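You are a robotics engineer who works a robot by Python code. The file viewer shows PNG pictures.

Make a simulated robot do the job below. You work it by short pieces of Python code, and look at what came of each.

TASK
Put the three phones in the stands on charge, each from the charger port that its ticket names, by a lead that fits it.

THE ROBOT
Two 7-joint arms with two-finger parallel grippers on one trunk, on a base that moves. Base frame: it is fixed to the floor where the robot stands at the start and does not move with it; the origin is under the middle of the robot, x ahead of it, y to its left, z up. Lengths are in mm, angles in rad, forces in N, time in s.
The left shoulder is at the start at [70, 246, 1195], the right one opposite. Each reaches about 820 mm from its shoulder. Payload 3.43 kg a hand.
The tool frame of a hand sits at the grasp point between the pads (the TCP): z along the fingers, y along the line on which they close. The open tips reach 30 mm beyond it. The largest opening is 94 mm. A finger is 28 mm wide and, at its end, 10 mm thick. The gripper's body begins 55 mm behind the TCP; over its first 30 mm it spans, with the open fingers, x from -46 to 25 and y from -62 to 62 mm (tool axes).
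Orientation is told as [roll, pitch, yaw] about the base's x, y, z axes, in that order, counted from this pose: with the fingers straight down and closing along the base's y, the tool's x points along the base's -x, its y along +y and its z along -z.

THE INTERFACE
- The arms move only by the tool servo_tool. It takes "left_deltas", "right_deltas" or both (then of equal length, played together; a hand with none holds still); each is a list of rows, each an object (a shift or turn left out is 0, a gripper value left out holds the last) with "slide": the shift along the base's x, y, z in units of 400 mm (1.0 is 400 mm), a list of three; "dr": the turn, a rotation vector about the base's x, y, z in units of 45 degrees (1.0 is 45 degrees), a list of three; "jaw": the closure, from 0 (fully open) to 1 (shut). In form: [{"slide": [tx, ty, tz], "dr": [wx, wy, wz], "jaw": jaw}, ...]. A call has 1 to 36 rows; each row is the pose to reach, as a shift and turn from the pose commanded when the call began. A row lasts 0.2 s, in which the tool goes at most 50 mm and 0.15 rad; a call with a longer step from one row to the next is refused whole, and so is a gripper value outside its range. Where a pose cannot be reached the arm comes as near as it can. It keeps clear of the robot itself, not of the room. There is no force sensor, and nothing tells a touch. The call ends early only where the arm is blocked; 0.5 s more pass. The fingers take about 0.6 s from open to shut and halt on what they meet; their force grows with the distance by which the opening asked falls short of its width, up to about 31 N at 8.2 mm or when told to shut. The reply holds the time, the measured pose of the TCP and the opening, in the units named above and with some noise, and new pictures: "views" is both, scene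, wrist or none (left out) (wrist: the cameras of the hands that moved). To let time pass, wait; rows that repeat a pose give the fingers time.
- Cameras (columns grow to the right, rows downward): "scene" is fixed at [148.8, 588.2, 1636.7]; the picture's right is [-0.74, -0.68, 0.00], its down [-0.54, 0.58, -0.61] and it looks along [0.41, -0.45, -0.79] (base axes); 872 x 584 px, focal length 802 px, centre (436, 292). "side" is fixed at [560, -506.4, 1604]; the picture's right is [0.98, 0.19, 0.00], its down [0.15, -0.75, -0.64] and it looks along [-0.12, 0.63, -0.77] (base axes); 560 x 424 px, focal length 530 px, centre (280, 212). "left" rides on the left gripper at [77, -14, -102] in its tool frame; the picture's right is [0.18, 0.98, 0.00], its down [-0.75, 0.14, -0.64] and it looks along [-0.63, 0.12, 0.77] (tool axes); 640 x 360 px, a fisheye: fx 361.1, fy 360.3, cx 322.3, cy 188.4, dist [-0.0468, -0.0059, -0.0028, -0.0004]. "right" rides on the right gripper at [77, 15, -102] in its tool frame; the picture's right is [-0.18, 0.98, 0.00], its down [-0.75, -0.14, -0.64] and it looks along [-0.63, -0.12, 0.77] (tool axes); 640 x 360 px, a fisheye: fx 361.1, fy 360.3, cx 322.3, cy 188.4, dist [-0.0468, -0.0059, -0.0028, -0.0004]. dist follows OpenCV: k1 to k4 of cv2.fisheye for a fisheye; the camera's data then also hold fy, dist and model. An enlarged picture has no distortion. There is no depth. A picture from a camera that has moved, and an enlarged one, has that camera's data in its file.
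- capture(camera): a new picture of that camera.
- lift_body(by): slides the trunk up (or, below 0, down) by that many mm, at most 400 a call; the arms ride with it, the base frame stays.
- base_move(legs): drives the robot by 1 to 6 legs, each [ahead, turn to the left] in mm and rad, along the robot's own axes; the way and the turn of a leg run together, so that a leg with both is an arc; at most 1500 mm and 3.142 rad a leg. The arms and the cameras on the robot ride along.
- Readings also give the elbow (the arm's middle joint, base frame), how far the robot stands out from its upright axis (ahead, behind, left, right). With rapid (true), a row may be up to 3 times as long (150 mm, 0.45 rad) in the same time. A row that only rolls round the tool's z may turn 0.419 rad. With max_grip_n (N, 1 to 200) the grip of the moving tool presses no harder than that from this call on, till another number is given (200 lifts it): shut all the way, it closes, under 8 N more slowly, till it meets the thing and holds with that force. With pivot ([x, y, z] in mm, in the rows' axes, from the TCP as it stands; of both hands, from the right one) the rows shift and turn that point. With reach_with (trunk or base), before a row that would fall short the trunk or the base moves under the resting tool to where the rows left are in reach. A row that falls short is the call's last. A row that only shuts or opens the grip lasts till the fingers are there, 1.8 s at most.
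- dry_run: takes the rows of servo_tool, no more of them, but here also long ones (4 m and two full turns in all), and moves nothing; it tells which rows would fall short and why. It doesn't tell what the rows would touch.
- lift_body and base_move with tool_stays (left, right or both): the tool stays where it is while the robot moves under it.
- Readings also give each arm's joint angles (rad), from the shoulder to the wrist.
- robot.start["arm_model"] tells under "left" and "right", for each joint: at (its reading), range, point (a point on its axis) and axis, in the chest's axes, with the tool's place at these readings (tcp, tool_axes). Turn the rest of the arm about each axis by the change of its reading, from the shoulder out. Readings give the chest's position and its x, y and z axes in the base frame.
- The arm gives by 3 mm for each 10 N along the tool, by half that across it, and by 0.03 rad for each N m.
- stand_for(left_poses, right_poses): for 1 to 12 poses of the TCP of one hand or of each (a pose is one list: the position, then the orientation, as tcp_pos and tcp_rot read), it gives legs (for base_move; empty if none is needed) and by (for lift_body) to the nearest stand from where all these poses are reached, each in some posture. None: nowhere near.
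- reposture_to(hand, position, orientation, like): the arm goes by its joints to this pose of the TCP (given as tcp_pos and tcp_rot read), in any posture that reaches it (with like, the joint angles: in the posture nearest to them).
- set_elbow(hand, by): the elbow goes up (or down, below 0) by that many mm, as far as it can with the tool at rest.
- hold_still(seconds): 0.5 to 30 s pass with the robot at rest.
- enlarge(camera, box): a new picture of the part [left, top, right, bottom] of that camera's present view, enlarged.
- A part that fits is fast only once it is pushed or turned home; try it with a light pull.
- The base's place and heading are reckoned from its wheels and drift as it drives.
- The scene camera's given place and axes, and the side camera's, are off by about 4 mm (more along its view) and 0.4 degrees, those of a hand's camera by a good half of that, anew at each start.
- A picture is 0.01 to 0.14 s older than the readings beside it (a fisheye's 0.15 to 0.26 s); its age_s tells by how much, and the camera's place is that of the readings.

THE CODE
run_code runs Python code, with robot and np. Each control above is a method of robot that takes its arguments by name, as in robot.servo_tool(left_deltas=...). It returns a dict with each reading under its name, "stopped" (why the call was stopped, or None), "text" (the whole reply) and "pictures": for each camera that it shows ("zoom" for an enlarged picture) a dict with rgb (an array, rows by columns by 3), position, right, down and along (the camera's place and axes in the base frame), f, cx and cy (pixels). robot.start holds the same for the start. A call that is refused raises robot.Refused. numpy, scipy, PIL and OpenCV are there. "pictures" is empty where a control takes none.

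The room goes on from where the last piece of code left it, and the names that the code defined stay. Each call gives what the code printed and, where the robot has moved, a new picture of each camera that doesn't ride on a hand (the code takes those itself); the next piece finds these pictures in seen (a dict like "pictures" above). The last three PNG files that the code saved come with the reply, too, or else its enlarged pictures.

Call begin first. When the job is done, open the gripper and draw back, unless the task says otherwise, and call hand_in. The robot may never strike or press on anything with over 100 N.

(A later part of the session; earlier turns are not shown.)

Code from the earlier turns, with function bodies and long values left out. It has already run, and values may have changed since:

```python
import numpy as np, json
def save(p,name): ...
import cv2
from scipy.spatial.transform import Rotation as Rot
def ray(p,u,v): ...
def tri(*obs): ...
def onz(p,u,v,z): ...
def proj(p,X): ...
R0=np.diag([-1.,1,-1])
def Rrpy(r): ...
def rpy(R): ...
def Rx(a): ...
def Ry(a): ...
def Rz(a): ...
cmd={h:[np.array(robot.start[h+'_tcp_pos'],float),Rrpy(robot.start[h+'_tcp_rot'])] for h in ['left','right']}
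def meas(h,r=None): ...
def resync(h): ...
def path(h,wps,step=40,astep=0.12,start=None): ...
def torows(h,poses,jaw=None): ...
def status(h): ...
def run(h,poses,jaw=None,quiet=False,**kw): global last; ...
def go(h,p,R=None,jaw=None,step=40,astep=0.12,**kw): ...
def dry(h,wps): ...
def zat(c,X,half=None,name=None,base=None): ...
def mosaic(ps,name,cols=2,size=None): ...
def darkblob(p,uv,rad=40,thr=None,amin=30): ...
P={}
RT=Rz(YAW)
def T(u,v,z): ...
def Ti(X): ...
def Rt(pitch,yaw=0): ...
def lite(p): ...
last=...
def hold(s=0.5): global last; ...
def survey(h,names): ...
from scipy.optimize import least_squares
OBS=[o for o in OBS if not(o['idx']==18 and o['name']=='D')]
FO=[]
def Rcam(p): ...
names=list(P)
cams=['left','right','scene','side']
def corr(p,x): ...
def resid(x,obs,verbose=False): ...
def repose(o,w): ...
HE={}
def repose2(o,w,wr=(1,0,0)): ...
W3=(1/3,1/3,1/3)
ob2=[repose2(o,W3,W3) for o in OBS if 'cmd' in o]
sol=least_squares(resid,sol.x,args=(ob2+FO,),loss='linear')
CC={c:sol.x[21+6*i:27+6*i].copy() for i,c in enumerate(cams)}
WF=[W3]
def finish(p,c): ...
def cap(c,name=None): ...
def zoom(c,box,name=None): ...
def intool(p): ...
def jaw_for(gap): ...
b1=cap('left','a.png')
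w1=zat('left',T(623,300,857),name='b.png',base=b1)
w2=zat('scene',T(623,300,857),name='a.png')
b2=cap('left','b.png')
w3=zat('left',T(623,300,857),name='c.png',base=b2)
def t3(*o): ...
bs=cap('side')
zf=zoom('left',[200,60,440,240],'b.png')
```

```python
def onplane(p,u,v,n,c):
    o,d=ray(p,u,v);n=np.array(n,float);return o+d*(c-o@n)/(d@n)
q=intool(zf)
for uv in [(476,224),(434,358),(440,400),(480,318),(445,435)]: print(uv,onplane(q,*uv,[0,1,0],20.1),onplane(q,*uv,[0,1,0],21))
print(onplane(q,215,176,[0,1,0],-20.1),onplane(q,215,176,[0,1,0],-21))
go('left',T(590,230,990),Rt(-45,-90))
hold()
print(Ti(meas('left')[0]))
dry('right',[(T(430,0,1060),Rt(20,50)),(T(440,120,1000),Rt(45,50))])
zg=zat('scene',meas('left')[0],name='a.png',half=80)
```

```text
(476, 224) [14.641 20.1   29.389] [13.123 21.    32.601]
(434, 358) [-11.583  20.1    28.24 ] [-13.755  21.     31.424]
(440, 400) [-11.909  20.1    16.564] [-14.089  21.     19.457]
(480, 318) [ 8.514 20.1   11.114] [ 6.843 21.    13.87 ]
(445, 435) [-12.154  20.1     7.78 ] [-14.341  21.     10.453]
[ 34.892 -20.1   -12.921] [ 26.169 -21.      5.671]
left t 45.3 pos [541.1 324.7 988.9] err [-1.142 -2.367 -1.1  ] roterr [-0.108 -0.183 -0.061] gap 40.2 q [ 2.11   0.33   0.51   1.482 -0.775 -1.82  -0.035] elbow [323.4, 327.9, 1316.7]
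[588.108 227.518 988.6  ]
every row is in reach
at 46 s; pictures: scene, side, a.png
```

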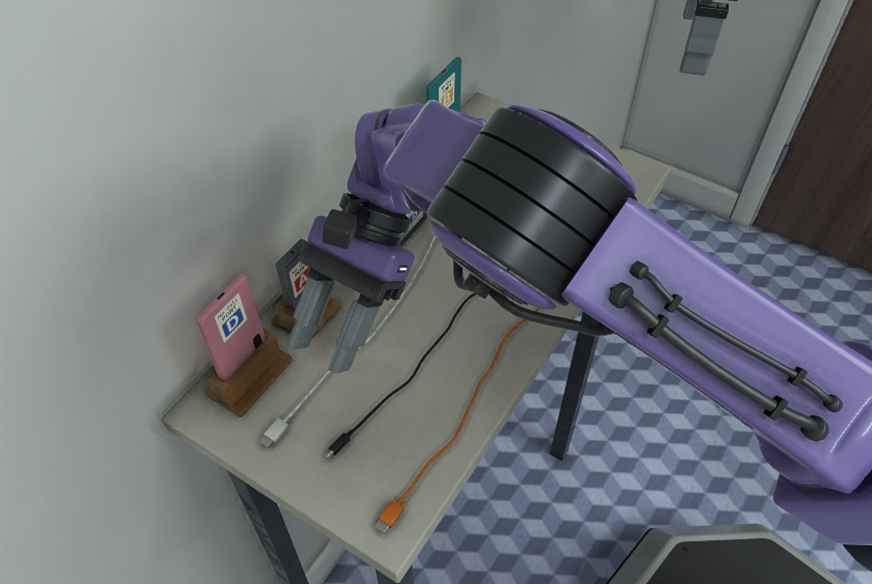

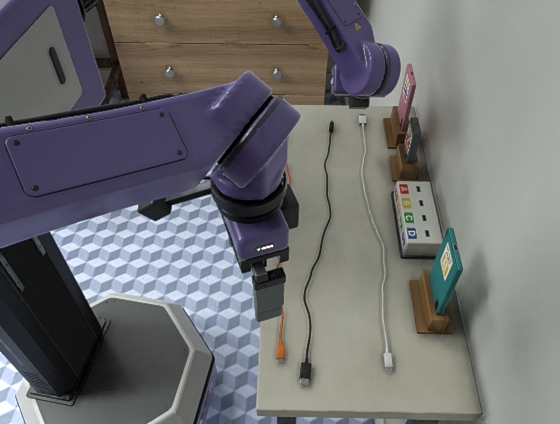

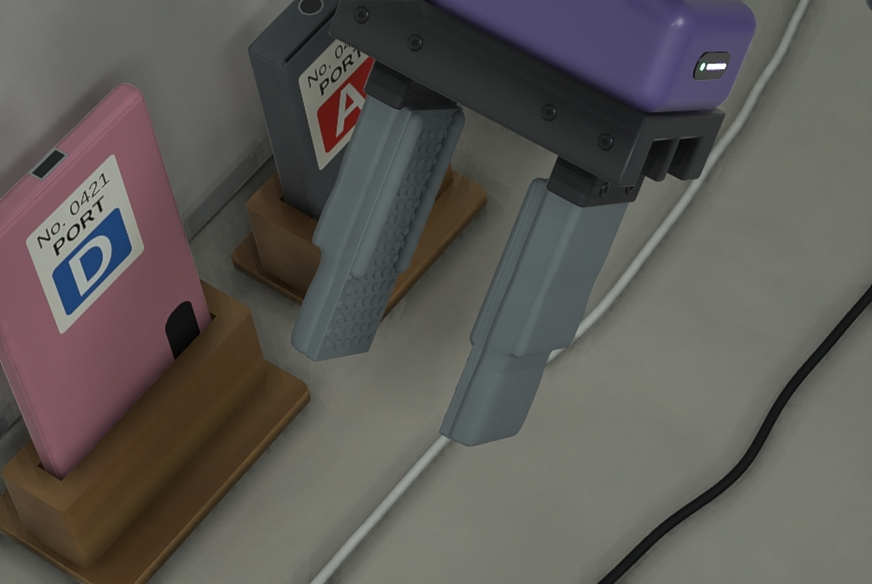

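```python
print('plate',Ti(onz(b2,480,22,853)),Ti(onz(b2,445,160,853)))
t3((b2,503,38),(zg,148,490))
t3((b2,482,175),(zg,250,312))
q=intool(zf)
ql=intool(b2)
print('rail',onplane(ql,115,215,[0,0,1],-55),onplane(ql,541,265,[0,0,1],-55))
def settle(h,p,R,n=3,tol=0.5,jaw=None):
    # move so that the fused estimate of the pose is at p
    for i in range(n):
        hold(0.5); pe,Re=est(h)
        e=p-pe; er=Rot.from_matrix(R@Re.T).as_rotvec()
        if np.linalg.norm(e)<tol and np.linalg.norm(er)<0.006: break
        go(h,cmd[h][0]+e,Rot.from_rotvec(er*0.7).as_matrix()@cmd[h][1],quiet=True,jaw=jaw)
    hold(0.5);pe,Re=est(h);print('settled',Ti(pe),'err',Ti(pe-p),'cmd-est',Ti(cmd[h][0]-pe))
WF[0]=(0.5,0.5,0)
def est(h): return cap(h)['tool']
RG=Rt(-45,-90)
go('left',T(615,275,950),RG,jaw=jaw_for(32))
go('left',T(624,275,908),RG,step=10)
hold();print(Ti(est('left')[0]))
b=cap('left','a.png');w4=zat('left',T(623,300,857),name='b.png',base=b,half=60)
zat('scene',T(640,270,900),name='c.png',half=80)
```

```text
plate [670.414 305.805 853.   ] [670.514 216.286 853.   ]
[650.051 292.672 920.206] [0.964 0.964]
[667.672 227.755 911.041] [4.176 4.176]
rail [ 24.083 -48.35  -55.   ] [ 24.126  48.382 -55.   ]
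left t 46.8 pos [557.7 374.3 947.5] err [-1.518 -1.366 -2.5  ] roterr [-0.093  0.066  0.067] gap 31.4 q [ 1.981  0.396  0.496  1.36  -0.911 -1.737 -0.138] elbow [330.5, 343.8, 1281.3]
left t 48.3 pos [567.9 375.5 907.1] err [-0.187 -1.698 -0.9  ] roterr [-0.093  0.066  0.067] gap 31.4 q [ 1.861  0.351  0.492  1.239 -0.941 -1.672 -0.169] elbow [343.8, 336.3, 1249.0]
[622.423 273.207 906.875]
at 49 s; pictures: scene, side, a.png, b.png, c.png
```

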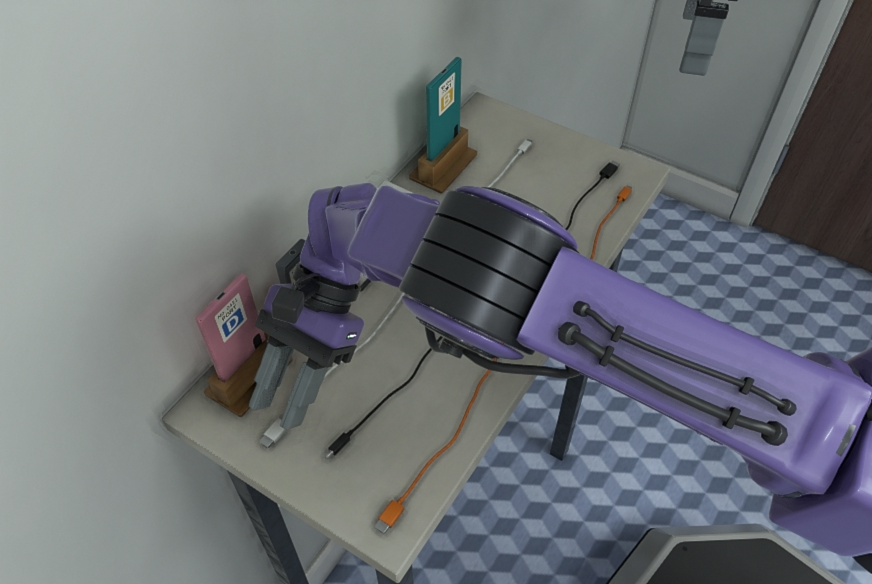

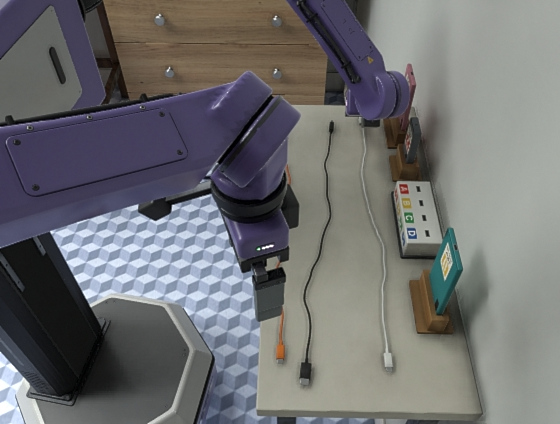

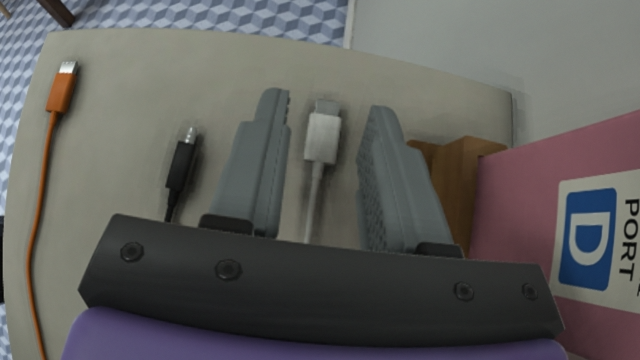

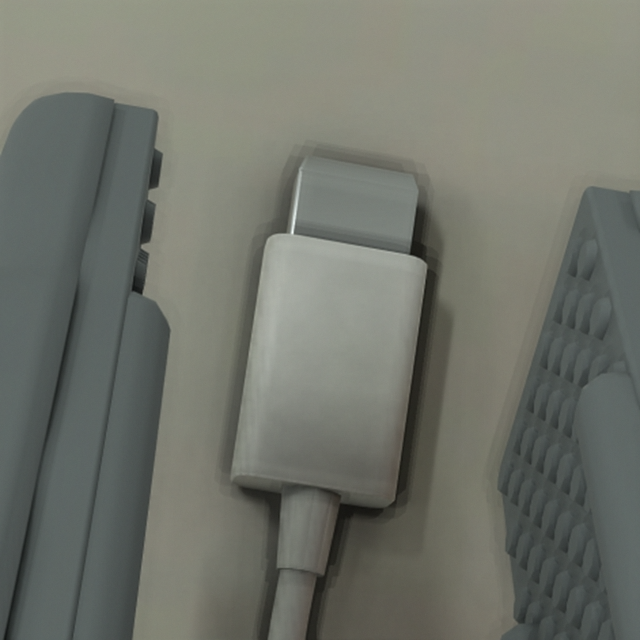

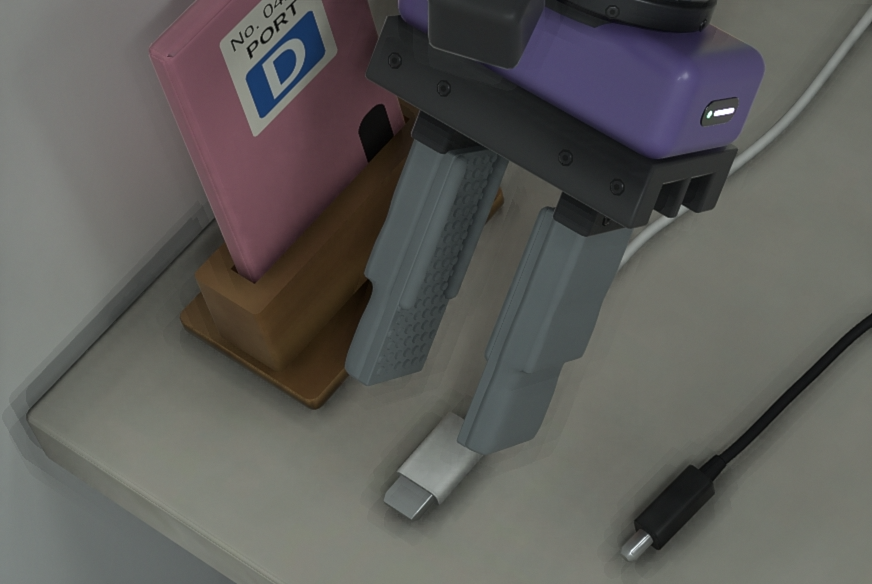

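```python
t3((w4,298,570),(w1,297,527),(w2,521,197))
t3((w4,350,243),(w1,335,256),(w2,403,315))
for n,(u,v) in dict(FL=(267,240),FR=(427,262),RL=(231,480),RR=(395,505)).items(): print(n,Ti(onz(w4,u,v,857)))
go('left',T(624.8,276.3,892),RG,step=8)
for z in [888,886,884.5,883,882,881,880]:
    go('left',T(624.8,276.3,z),RG,quiet=True);hold()
    pe,Re=est('left');print(z,Ti(meas('left')[0]),Ti(pe),np.degrees(Rot.from_matrix(Re@RG.T).as_rotvec()))
b=cap('left');w5=zat('left',T(623,300,857),name='b.png',base=b,half=60)
zat('scene',T(624,290,860),name='c.png')
```

```text
[623.903 276.47  855.694] [0.34  0.445 0.76 ]
[624.046 308.094 859.873] [0.47  0.137 0.416]
FL [616.722 308.069 857.   ]
FR [632.575 308.542 857.   ]
RL [616.435 284.252 857.   ]
RR [632.516 284.232 857.   ]
left t 50.0 pos [568.3 378.1 891.2] err [-0.354 -0.515 -0.8  ] roterr [-0.093  0.066  0.067] gap 31.4 q [ 1.803  0.353  0.515  1.201 -0.972 -1.662 -0.169] elbow [347.1, 331.7, 1237.0]
888 [624.411 275.54  887.   ] [623.759 275.765 885.961] [-0.061  0.075  0.061]
886 [623.46  275.907 885.2  ] [623.44  276.065 884.659] [-0.086  0.04   0.044]
884.5 [625.169 275.815 883.7  ] [624.517 276.214 883.674] [-0.049  0.025  0.031]
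883 [624.282 275.968 881.7  ] [624.094 276.078 881.285] [-0.007  0.045  0.032]
882 [624.316 276.165 881.2  ] [623.789 276.05  880.823] [0.072 0.013 0.053]
881 [624.398 276.05  881.2  ] [623.817 275.959 880.833] [0.101 0.016 0.051]
880 [624.398 276.05  881.2  ] [623.633 275.887 881.109] [0.192 0.053 0.083]
at 57 s; pictures: scene, side, b.png, c.png
```

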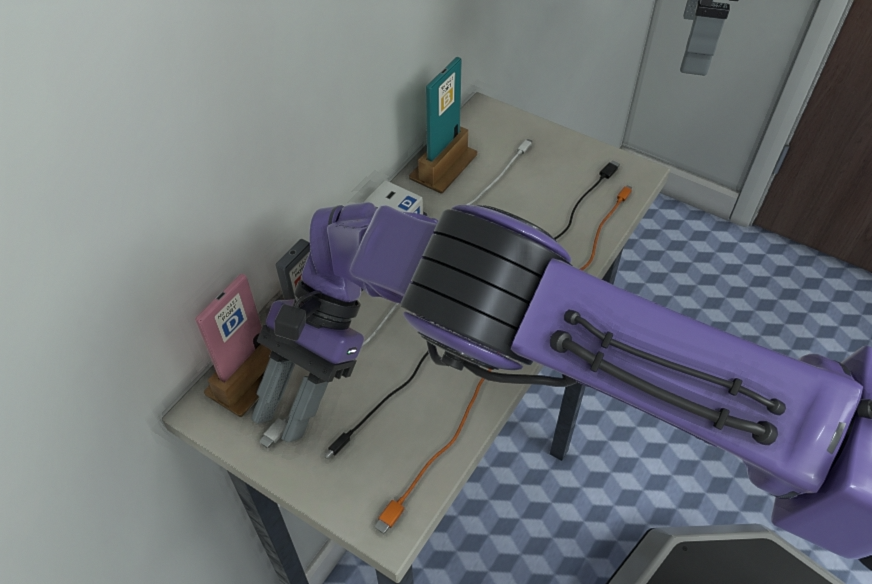

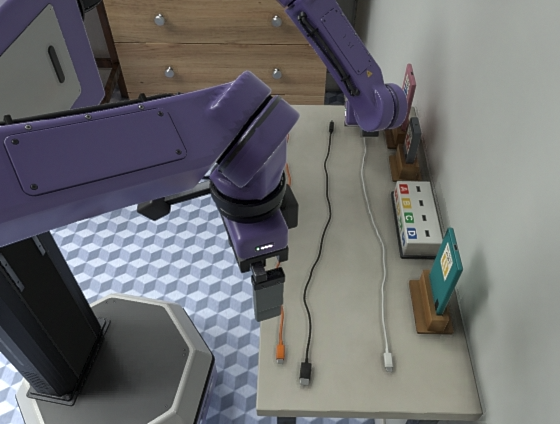

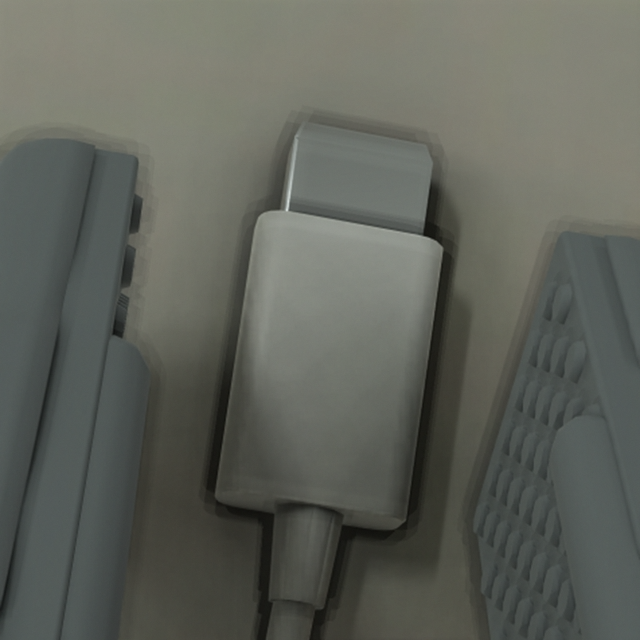

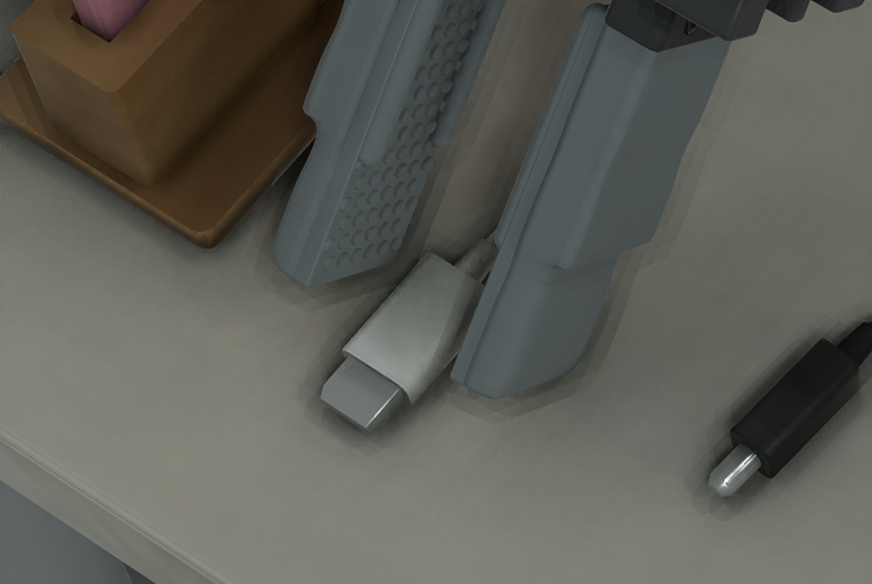

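```python
go('left',T(625.0,275.3,883),RG);go('left',T(625.0,275.3,882.5),RG,quiet=True);hold()
print(Ti(est('left')[0]))
def grip(h,jaw,n=1,**kw):
    return run(h,[(cmd[h][0].copy(),cmd[h][1].copy())]*n,jaw=jaw,**kw)
grip('left',jaw_for(21))
grip('left',1.0,n=4);hold()
b=cap('left');w6=zat('left',T(623,300,857),name='a.png',base=b,half=60)
print(Ti(w6['tool'][0]))
go('left',T(620,270,915),RG,step=10);hold()
w7=zoom('left',[262,75,382,195],'b.png')
zat('scene',T(620,280,890),name='c.png')
```

```text
left t 57.4 pos [569.2 377.9 882.6] err [ 0.179  0.236 -0.4  ] roterr [ 0.097 -0.024 -0.055] gap 31.7 q [ 1.78   0.34   0.51   1.176 -0.974 -1.646 -0.176] elbow [344.0, 329.3, 1230.0]
[625.046 274.142 882.151]
left t 58.7 pos [569.9 376.6 881.6] err [ 0.879 -1.064 -0.9  ] roterr [ 0.097 -0.024 -0.055] gap 20.3 q [ 1.777  0.339  0.51   1.173 -0.974 -1.644 -0.176] elbow [344.0, 329.3, 1230.0]
left t 59.9 pos [568.1 376.2 881.6] err [-0.921 -1.464 -0.9  ] roterr [0.084 0.056 0.026] gap 15.0 q [ 1.778  0.339  0.51   1.176 -0.974 -1.644 -0.175] elbow [344.0, 329.3, 1230.0]
[623.533 273.716 881.266]
left t 61.7 pos [564.  372.6 912.6] err [-0.996  1.01  -2.4  ] roterr [ 0.097 -0.024 -0.055] gap 15.0 q [ 1.88   0.353  0.494  1.267 -0.934 -1.681 -0.154] elbow [343.4, 330.5, 1256.5]
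at 62 s; pictures: scene, side, a.png, b.png, c.png
```

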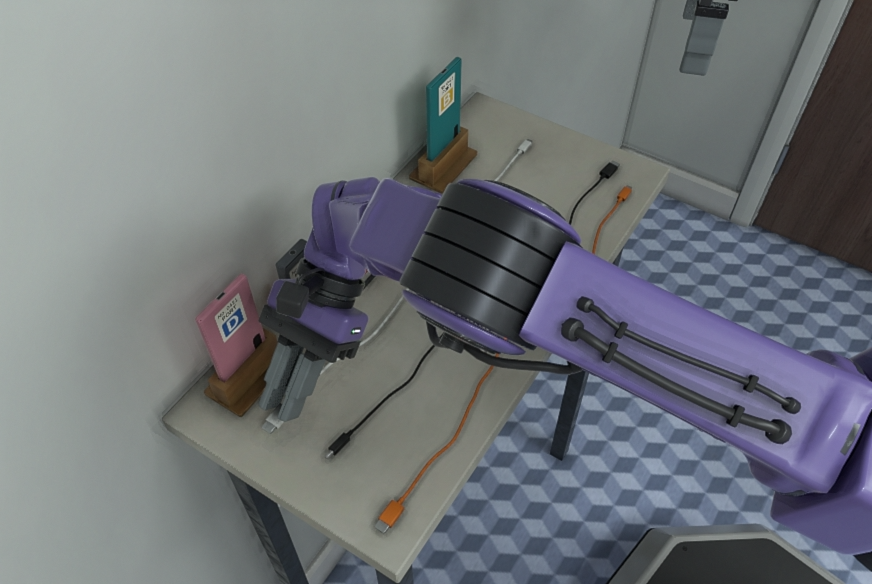

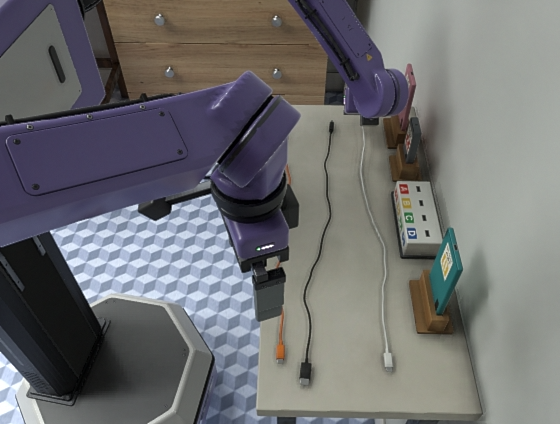

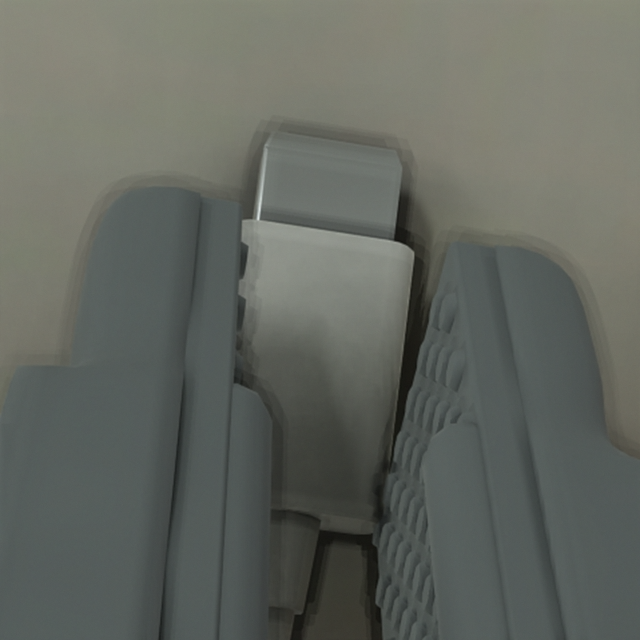

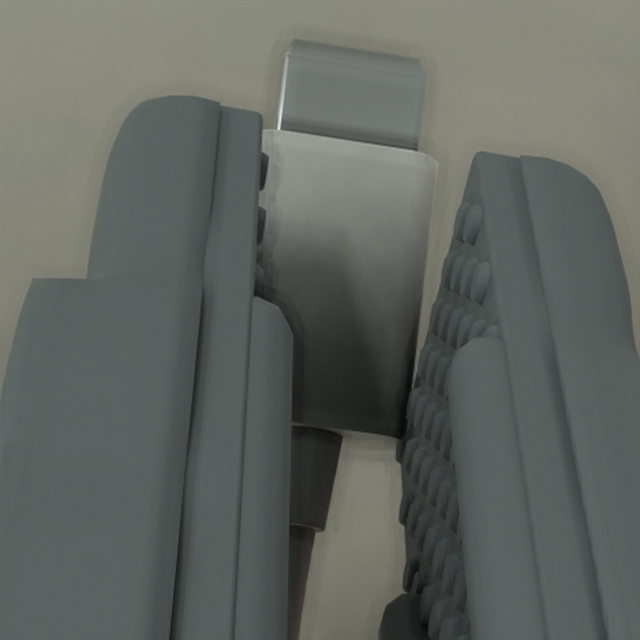

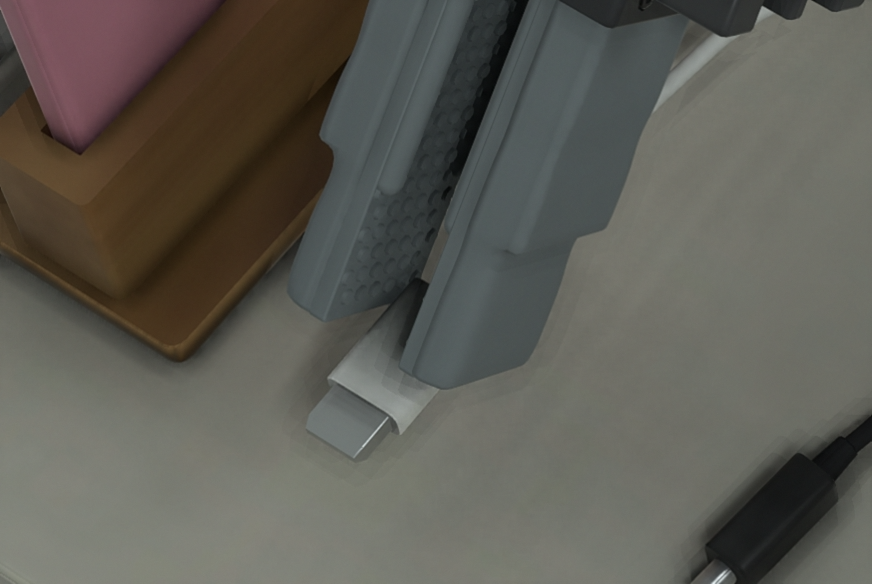

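```python
RI=Rt(45,0)
run('left',path('left',[(T(605,240,960),RG),(T(610,170,1000),Rt(0,-70)),(T(625,80,1000),Rt(30,-30)),(T(645,35,985),RI)],step=25,astep=0.09))
hold()
cap('left','a.png')
zat('side',T(650,0,920),half=110,name='b.png')
```

```text
left t 68.6 pos [629.2 144.6 984.3] err [-0.431  0.326 -0.7  ] roterr [ 0.105 -0.133  0.193] gap 15.0 q [ 2.22   0.187  0.508  1.731 -1.824 -0.787  2.189] elbow [314.4, 285.5, 1347.7]
at 69 s; pictures: scene, side, a.png, b.png
```

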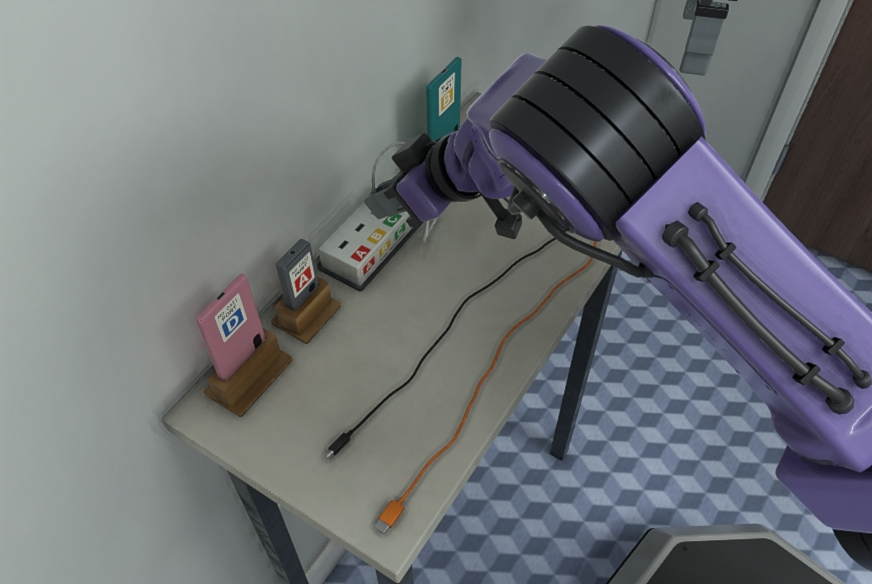

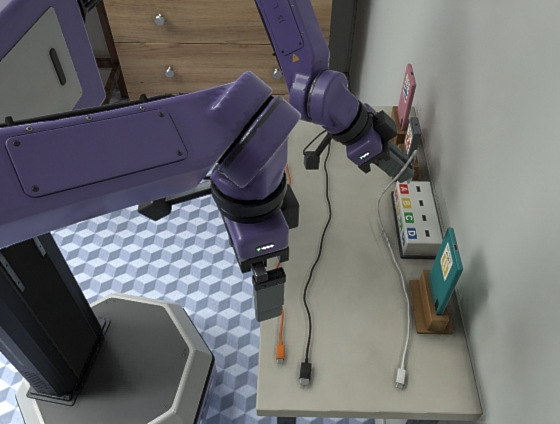

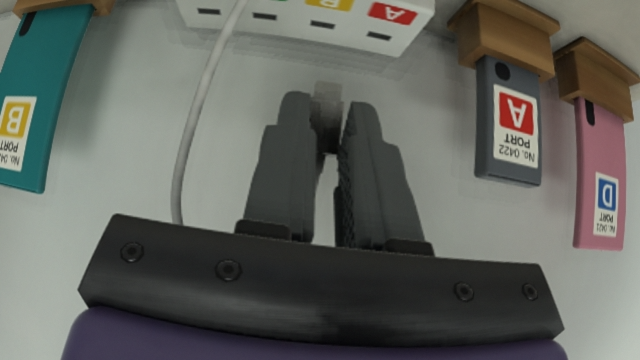

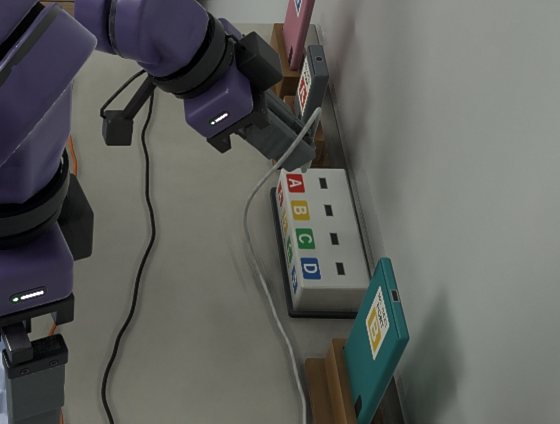

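```python
def lookpose(h,campos,target,pitch):
    # tool pose with given pitch whose camera stands at campos and faces target in azimuth
    t,Rr=HE[h];d=np.array(target)-campos;az=np.degrees(np.arctan2(d[1],d[0]))
    R=Ry(-pitch)@R0;a=R@Rr[:,2];R=Rz(az-np.degrees(np.arctan2(a[1],a[0])))@R
    return campos-R@t,R
pv,Rv=lookpose('right',T(570,-285,985),P['B'],30);print(Ti(pv),rpy(Rv))
dry('right',[(T(560,-230,1060),Rt(20,60)),(pv,Rv)])
run('right',path('right',[(T(560,-230,1060),Rt(20,60)),(pv,Rv)],step=30),jaw=0)
go('left',T(678,29.7,956),RI,step=10);hold()
def look2(X,names=('a.png','b.png'),hs=('left','right'),half=50):
    out=[]
    for h,n in zip(hs,names): out.append(zat(h,X,half=half,name=n))
    return out
a1,a2=look2(P['B']+[0,0,16])
cap('right','c.png');
```

```text
[ 615.533 -175.233  934.608] [ 0.    -0.524  1.467]
every row is in reach
right t 72.2 pos [635.5 -68.1 935.2] err [-0.877 -0.193  0.592] roterr [-0.002 -0.249  0.336] gap 93.8 q [ 1.597  0.394  1.227  1.063 -0.611 -1.141 -0.724] elbow [345.8, -333.0, 1186.4]
left t 73.7 pos [663.1 144.5 955.8] err [ 0.049 -0.169 -0.2  ] roterr [0.116 0.043 0.176] gap 15.0 q [ 2.107  0.145  0.497  1.559 -1.81  -0.731  2.11 ] elbow [330.9, 273.0, 1313.3]
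at 74 s; pictures: scene, side, a.png, b.png, c.png
```

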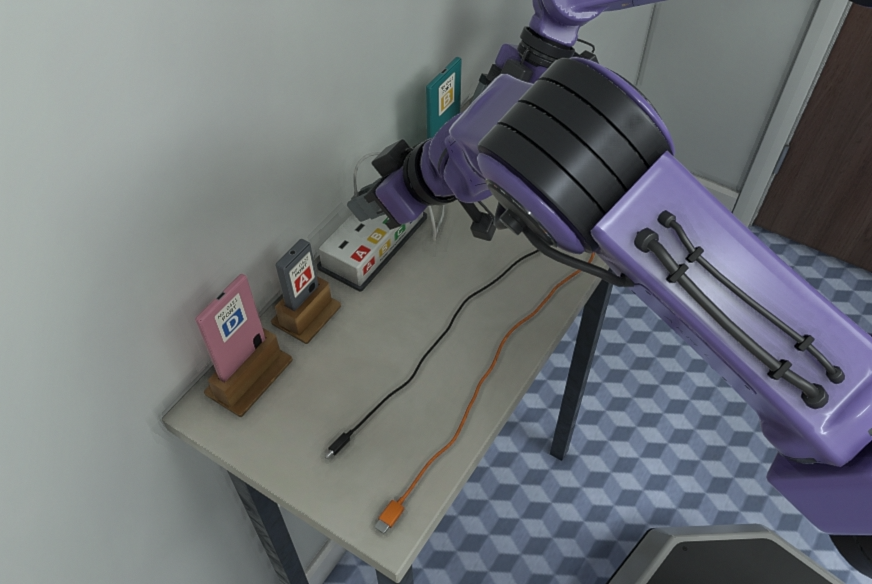

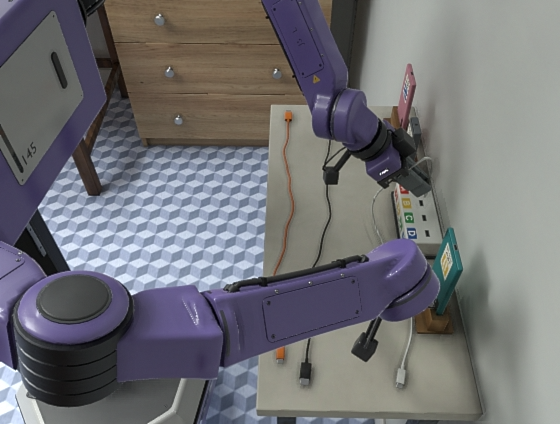

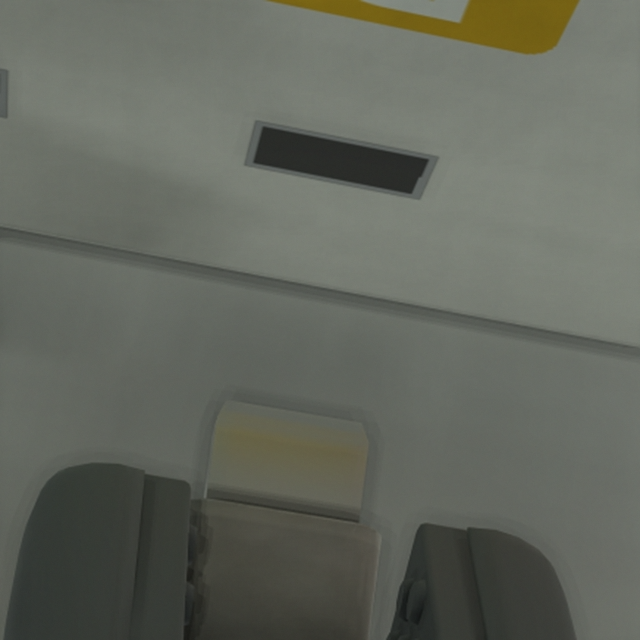

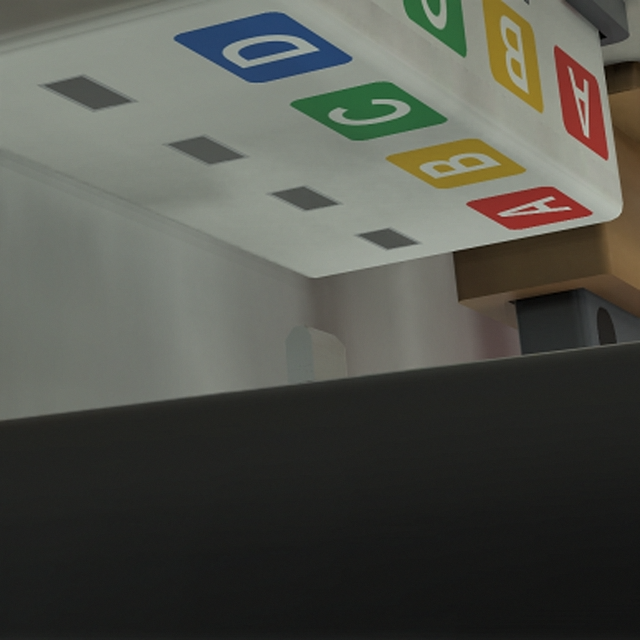

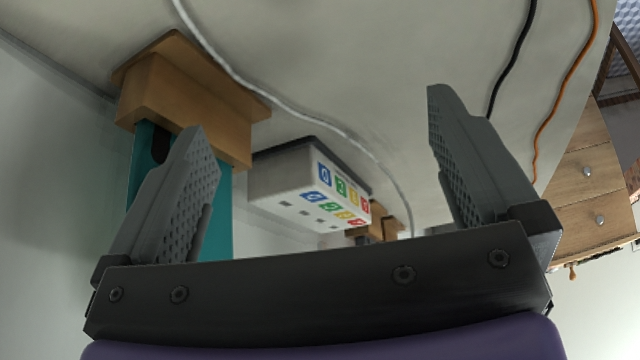

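```python
def projN(p,X):
    d=X-np.array(p['position']);c=np.stack([d@p['right'],d@p['down'],d@p['along']],-1)
    if p.get('dist') is not None:
        K=np.array([[p['f'],0,p['cx']],[0,p.get('fy',p['f']),p['cy']],[0,0,1.]])
        return cv2.fisheye.distortPoints((c[...,:2]/c[...,2:]).reshape(1,-1,2),K,np.array(p['dist'],float)).reshape(X.shape[:-1]+(2,))
    return np.stack([p['cx']+p['f']*c[...,0]/c[...,2],p['cy']+p['f']*c[...,1]/c[...,2]],-1)
def rect(p,O,ex,ey,xr,yr,s=16,grid=5,gamma=0.7):
    xs=np.arange(xr[0],xr[1],1/s);ys=np.arange(yr[1],yr[0],-1/s)
    X=O+xs[None,:,None]*ex+ys[:,None,None]*ey
    uv=projN(p,X).astype(np.float32)
    im=cv2.remap(np.asarray(p['rgb']).astype(np.uint8),uv[...,0]-0.5,uv[...,1]-0.5,cv2.INTER_CUBIC).astype(float)
    hi=np.percentile(im,99.5);im=(np.clip(im/hi,0,1)**gamma*255).astype(np.uint8).copy()
    for x in range(int(np.ceil(xr[0])),int(xr[1])+1):
        c=int((x-xr[0])*s);cv2.line(im,(c,0),(c,12 if x%grid==0 else 5),(255,0,0),1)
        if x%grid==0: cv2.putText(im,str(x),(c-6,26),0,0.4,(255,0,0),1)
    for y in range(int(np.ceil(yr[0])),int(yr[1])+1):
        r=int((yr[1]-y)*s);cv2.line(im,(0,r),(12 if y%grid==0 else 5,r),(255,0,0),1)
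        if y%grid==0: cv2.putText(im,str(y),(14,r+4),0,0.4,(255,0,0),1)
    c,r=int(-xr[0]*s),int(yr[1]*s);cv2.drawMarker(im,(c,r),(0,255,0),cv2.MARKER_CROSS,9,1)
    return im
EU,EV,EZ=RT[:,0],RT[:,1],RT[:,2]
def upright(p,O,half=20,s=16,yr=None):
    # view on the plane through O that faces the camera, with the vertical up
    d=O-p['position'];d/=np.linalg.norm(d);ex=np.cross(d,EZ);ex/=np.linalg.norm(ex);ey=np.cross(ex,d)
    yr=yr or (-half*0.5,half*1.5)
    im=rect(p,O,ex,ey,(-half,half),yr,s)
    D_=np.linalg.norm(O-p['position'])
    q=dict(position=p['position'],right=ex,down=-ey,along=d,f=D_*s,cx=half*s,cy=yr[1]*s,rgb=im,tool=p.get('tool'))
    return q
pv,Rv=lookpose('right',T(575,-270,960),P['B'],45);print(Ti(pv))
go('right',pv,Rv,step=15);hold()
a1,a2=look2(P['B']+[0,0,18],names=(None,None))
u1=upright(a1,P['B'],yr=(-6,40));u2=upright(a2,P['B'],yr=(-6,40))
mosaic([u1,u2],'a.png')
mosaic([rect(a1,P['B'],-EV,EU,(-12,12),(-8,8),s=25),rect(a2,P['B'],-EV,EU,(-12,12),(-8,8),s=25)],'b.png')
cap('right','c.png');
```

```text
[ 624.321 -152.102  941.868]
right t 75.6 pos [640.9 -45.4 941.8] err [-0.2   -1.783 -0.068] roterr [0.105 0.11  0.16 ] gap 93.8 q [ 1.477  0.433  1.372  1.044 -0.494 -1.042 -0.922] elbow [345.9, -342.4, 1156.6]
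at 76 s; pictures: scene, side, a.png, b.png, c.png
```

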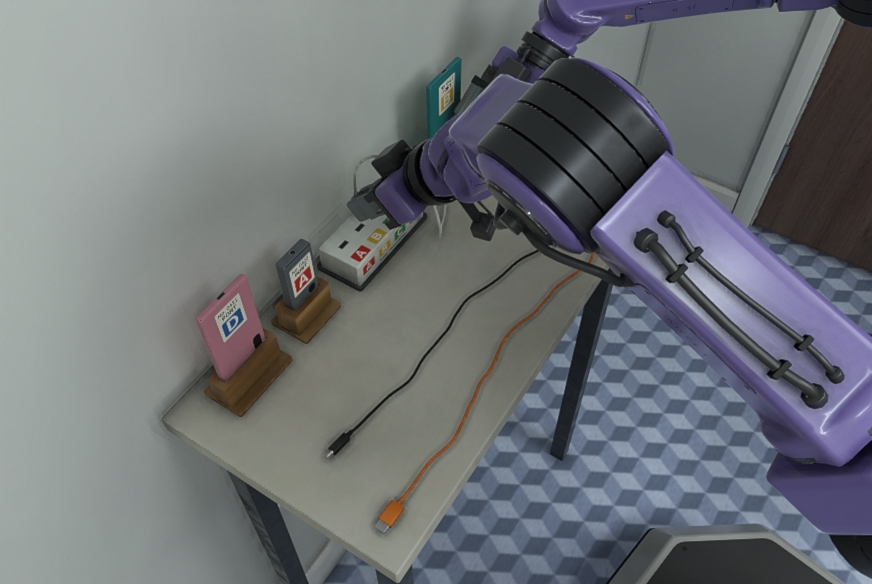

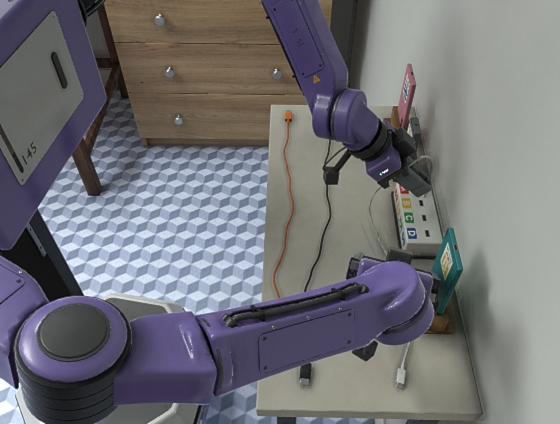

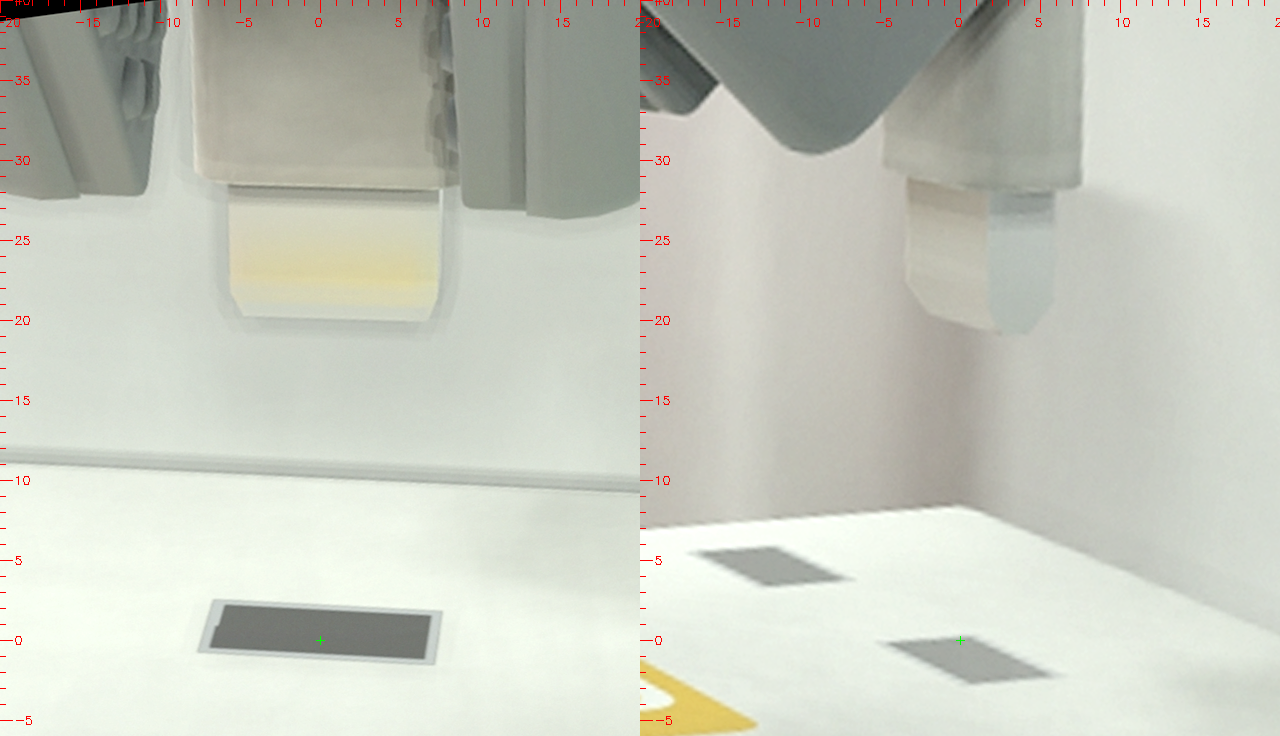

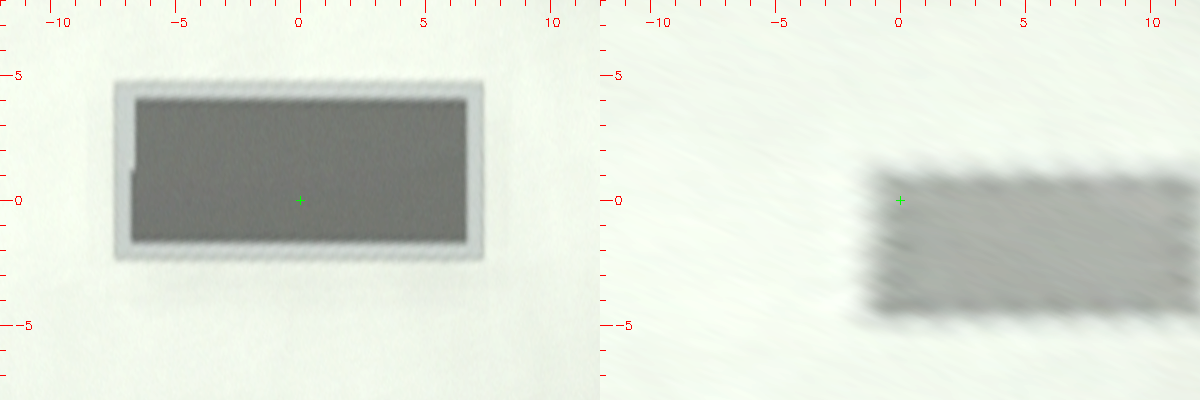

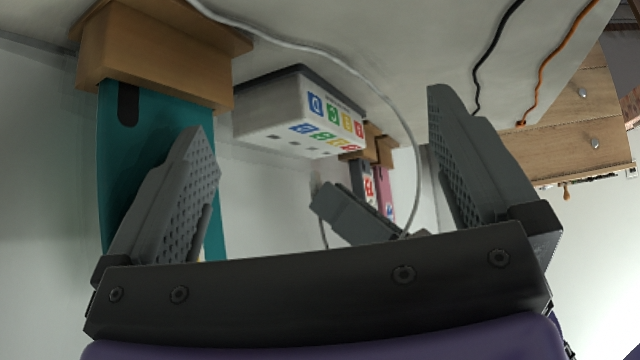

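```python
def rel(us,O,ports,tips):
    qs=[]
    for u_,pp in zip(us,ports):
        o,d=ray(u_,*pp);c=o+d*((O-o)@d)
        q=dict(u_);q['position']=o+(O-c);qs.append(q)
    A=[];b=[]
    for q,tp in zip(qs,tips):
        o,d=ray(q,*tp);n=np.cross(d,EZ);n/=np.linalg.norm(n);A.append(n[:2]);b.append(n[:2]@o[:2])
    xy=np.linalg.lstsq(np.array(A),np.array(b),rcond=None)[0]
    zs_=[]
    for q,tp in zip(qs,tips):
        o,d=ray(q,*tp);t=(xy-o[:2])@d[:2]/(d[:2]@d[:2]);zs_.append(o[2]+t*d[2]-O[2])
    X=np.array([xy[0]-O[0],xy[1]-O[1],np.mean(zs_)])
    print('tip-port (u,v,z)',Ti(X),'z each',np.array(zs_));return Ti(X)
def nudge(h,d,step=4,**kw):
    ok=go(h,cmd[h][0]+T(*d),step=step,quiet=True,**kw);hold()
    pe,Re=est(h);print('cmd',Ti(cmd[h][0]),'meas',Ti(meas(h)[0]),'est',Ti(pe),'rot',np.degrees(RT.T@Rot.from_matrix(Re@cmd[h][1].T).as_rotvec()),'gap',last[h+'_finger_gap'])
    return ok
def views(k,hs=('left','right'),name='a.png',up=10,yr=(-6,26),half=16,s=20):
    global u1,u2,a1,a2
    a1,a2=look2(P[k]+[0,0,up],names=(None,None),hs=hs)
    u1=upright(a1,P[k],half=half,s=s,yr=yr);u2=upright(a2,P[k],half=half,s=s,yr=yr)
    mosaic([u1,u2],name)
d=rel((u1,u2),P['B'],[(320,631),(334,660)],[(334.5,309),(340.5,324)])
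nudge('left',[-d[0],-d[1],-(d[2]-3.5)])
views('B')
```

```text
tip-port (u,v,z) [ 0.05  -0.851 21.423] z each [21.549 21.298]
cmd [677.95   30.551 938.077] meas [677.632  30.81  938.1  ] est [678.57   30.634 938.445] rot [ 0.031 -0.015  0.192] gap 15.0
at 78 s; pictures: scene, side, a.png
```

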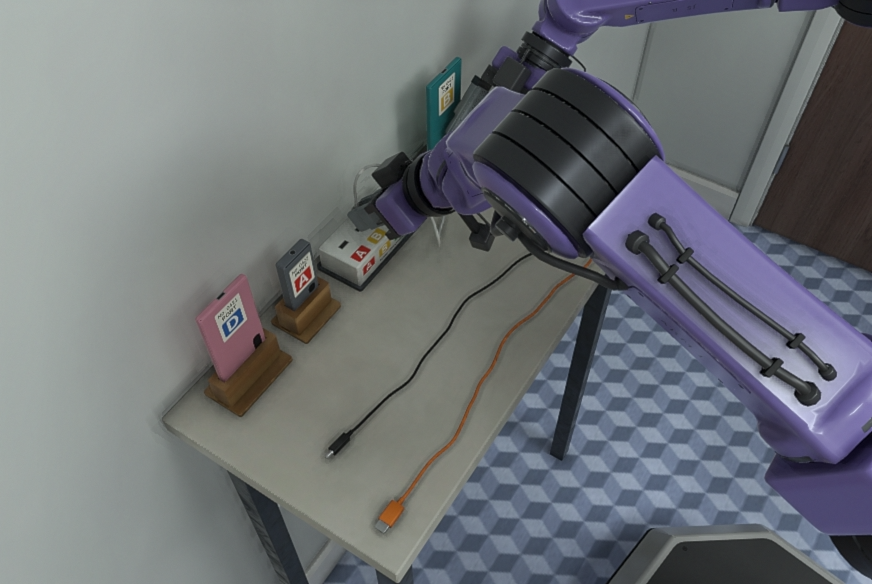

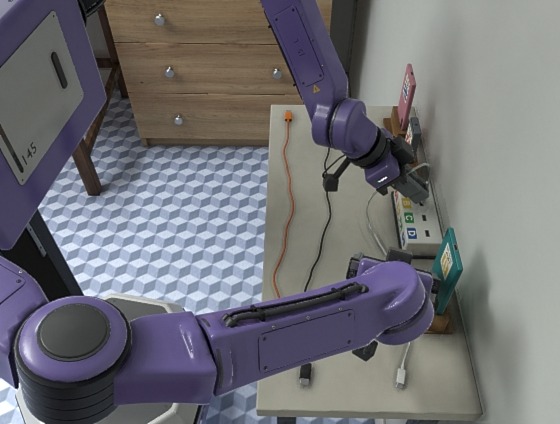

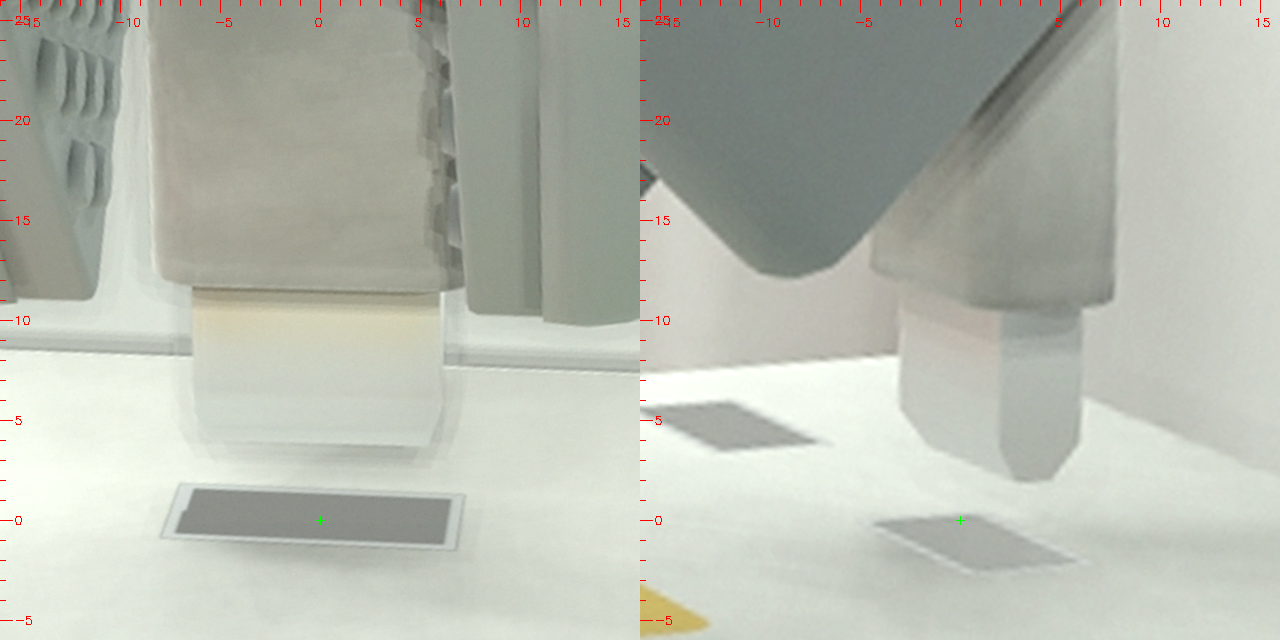

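```python
d=rel((u1,u2),P['B'],[(314.5,516),(340,543)],[(319,436),(350,463)])
nudge('left',[-d[0],-d[1],-2])
nudge('left',[0,0,-(d[2]-2)-4],step=1.5)
views('B')
```

```text
tip-port (u,v,z) [ 0.464 -0.178  4.104] z each [4.133 4.074]
cmd [677.486  30.729 936.077] meas [677.248  29.76  934.6  ] est [677.447  30.106 934.859] rot [-0.002 -0.045  0.243] gap 15.0
cmd [677.486  30.729 929.973] meas [676.504  28.975 931.9  ] est [676.84   29.763 931.245] rot [ 0.048 -0.372  0.082] gap 15.0
at 81 s; pictures: scene, side, a.png
```

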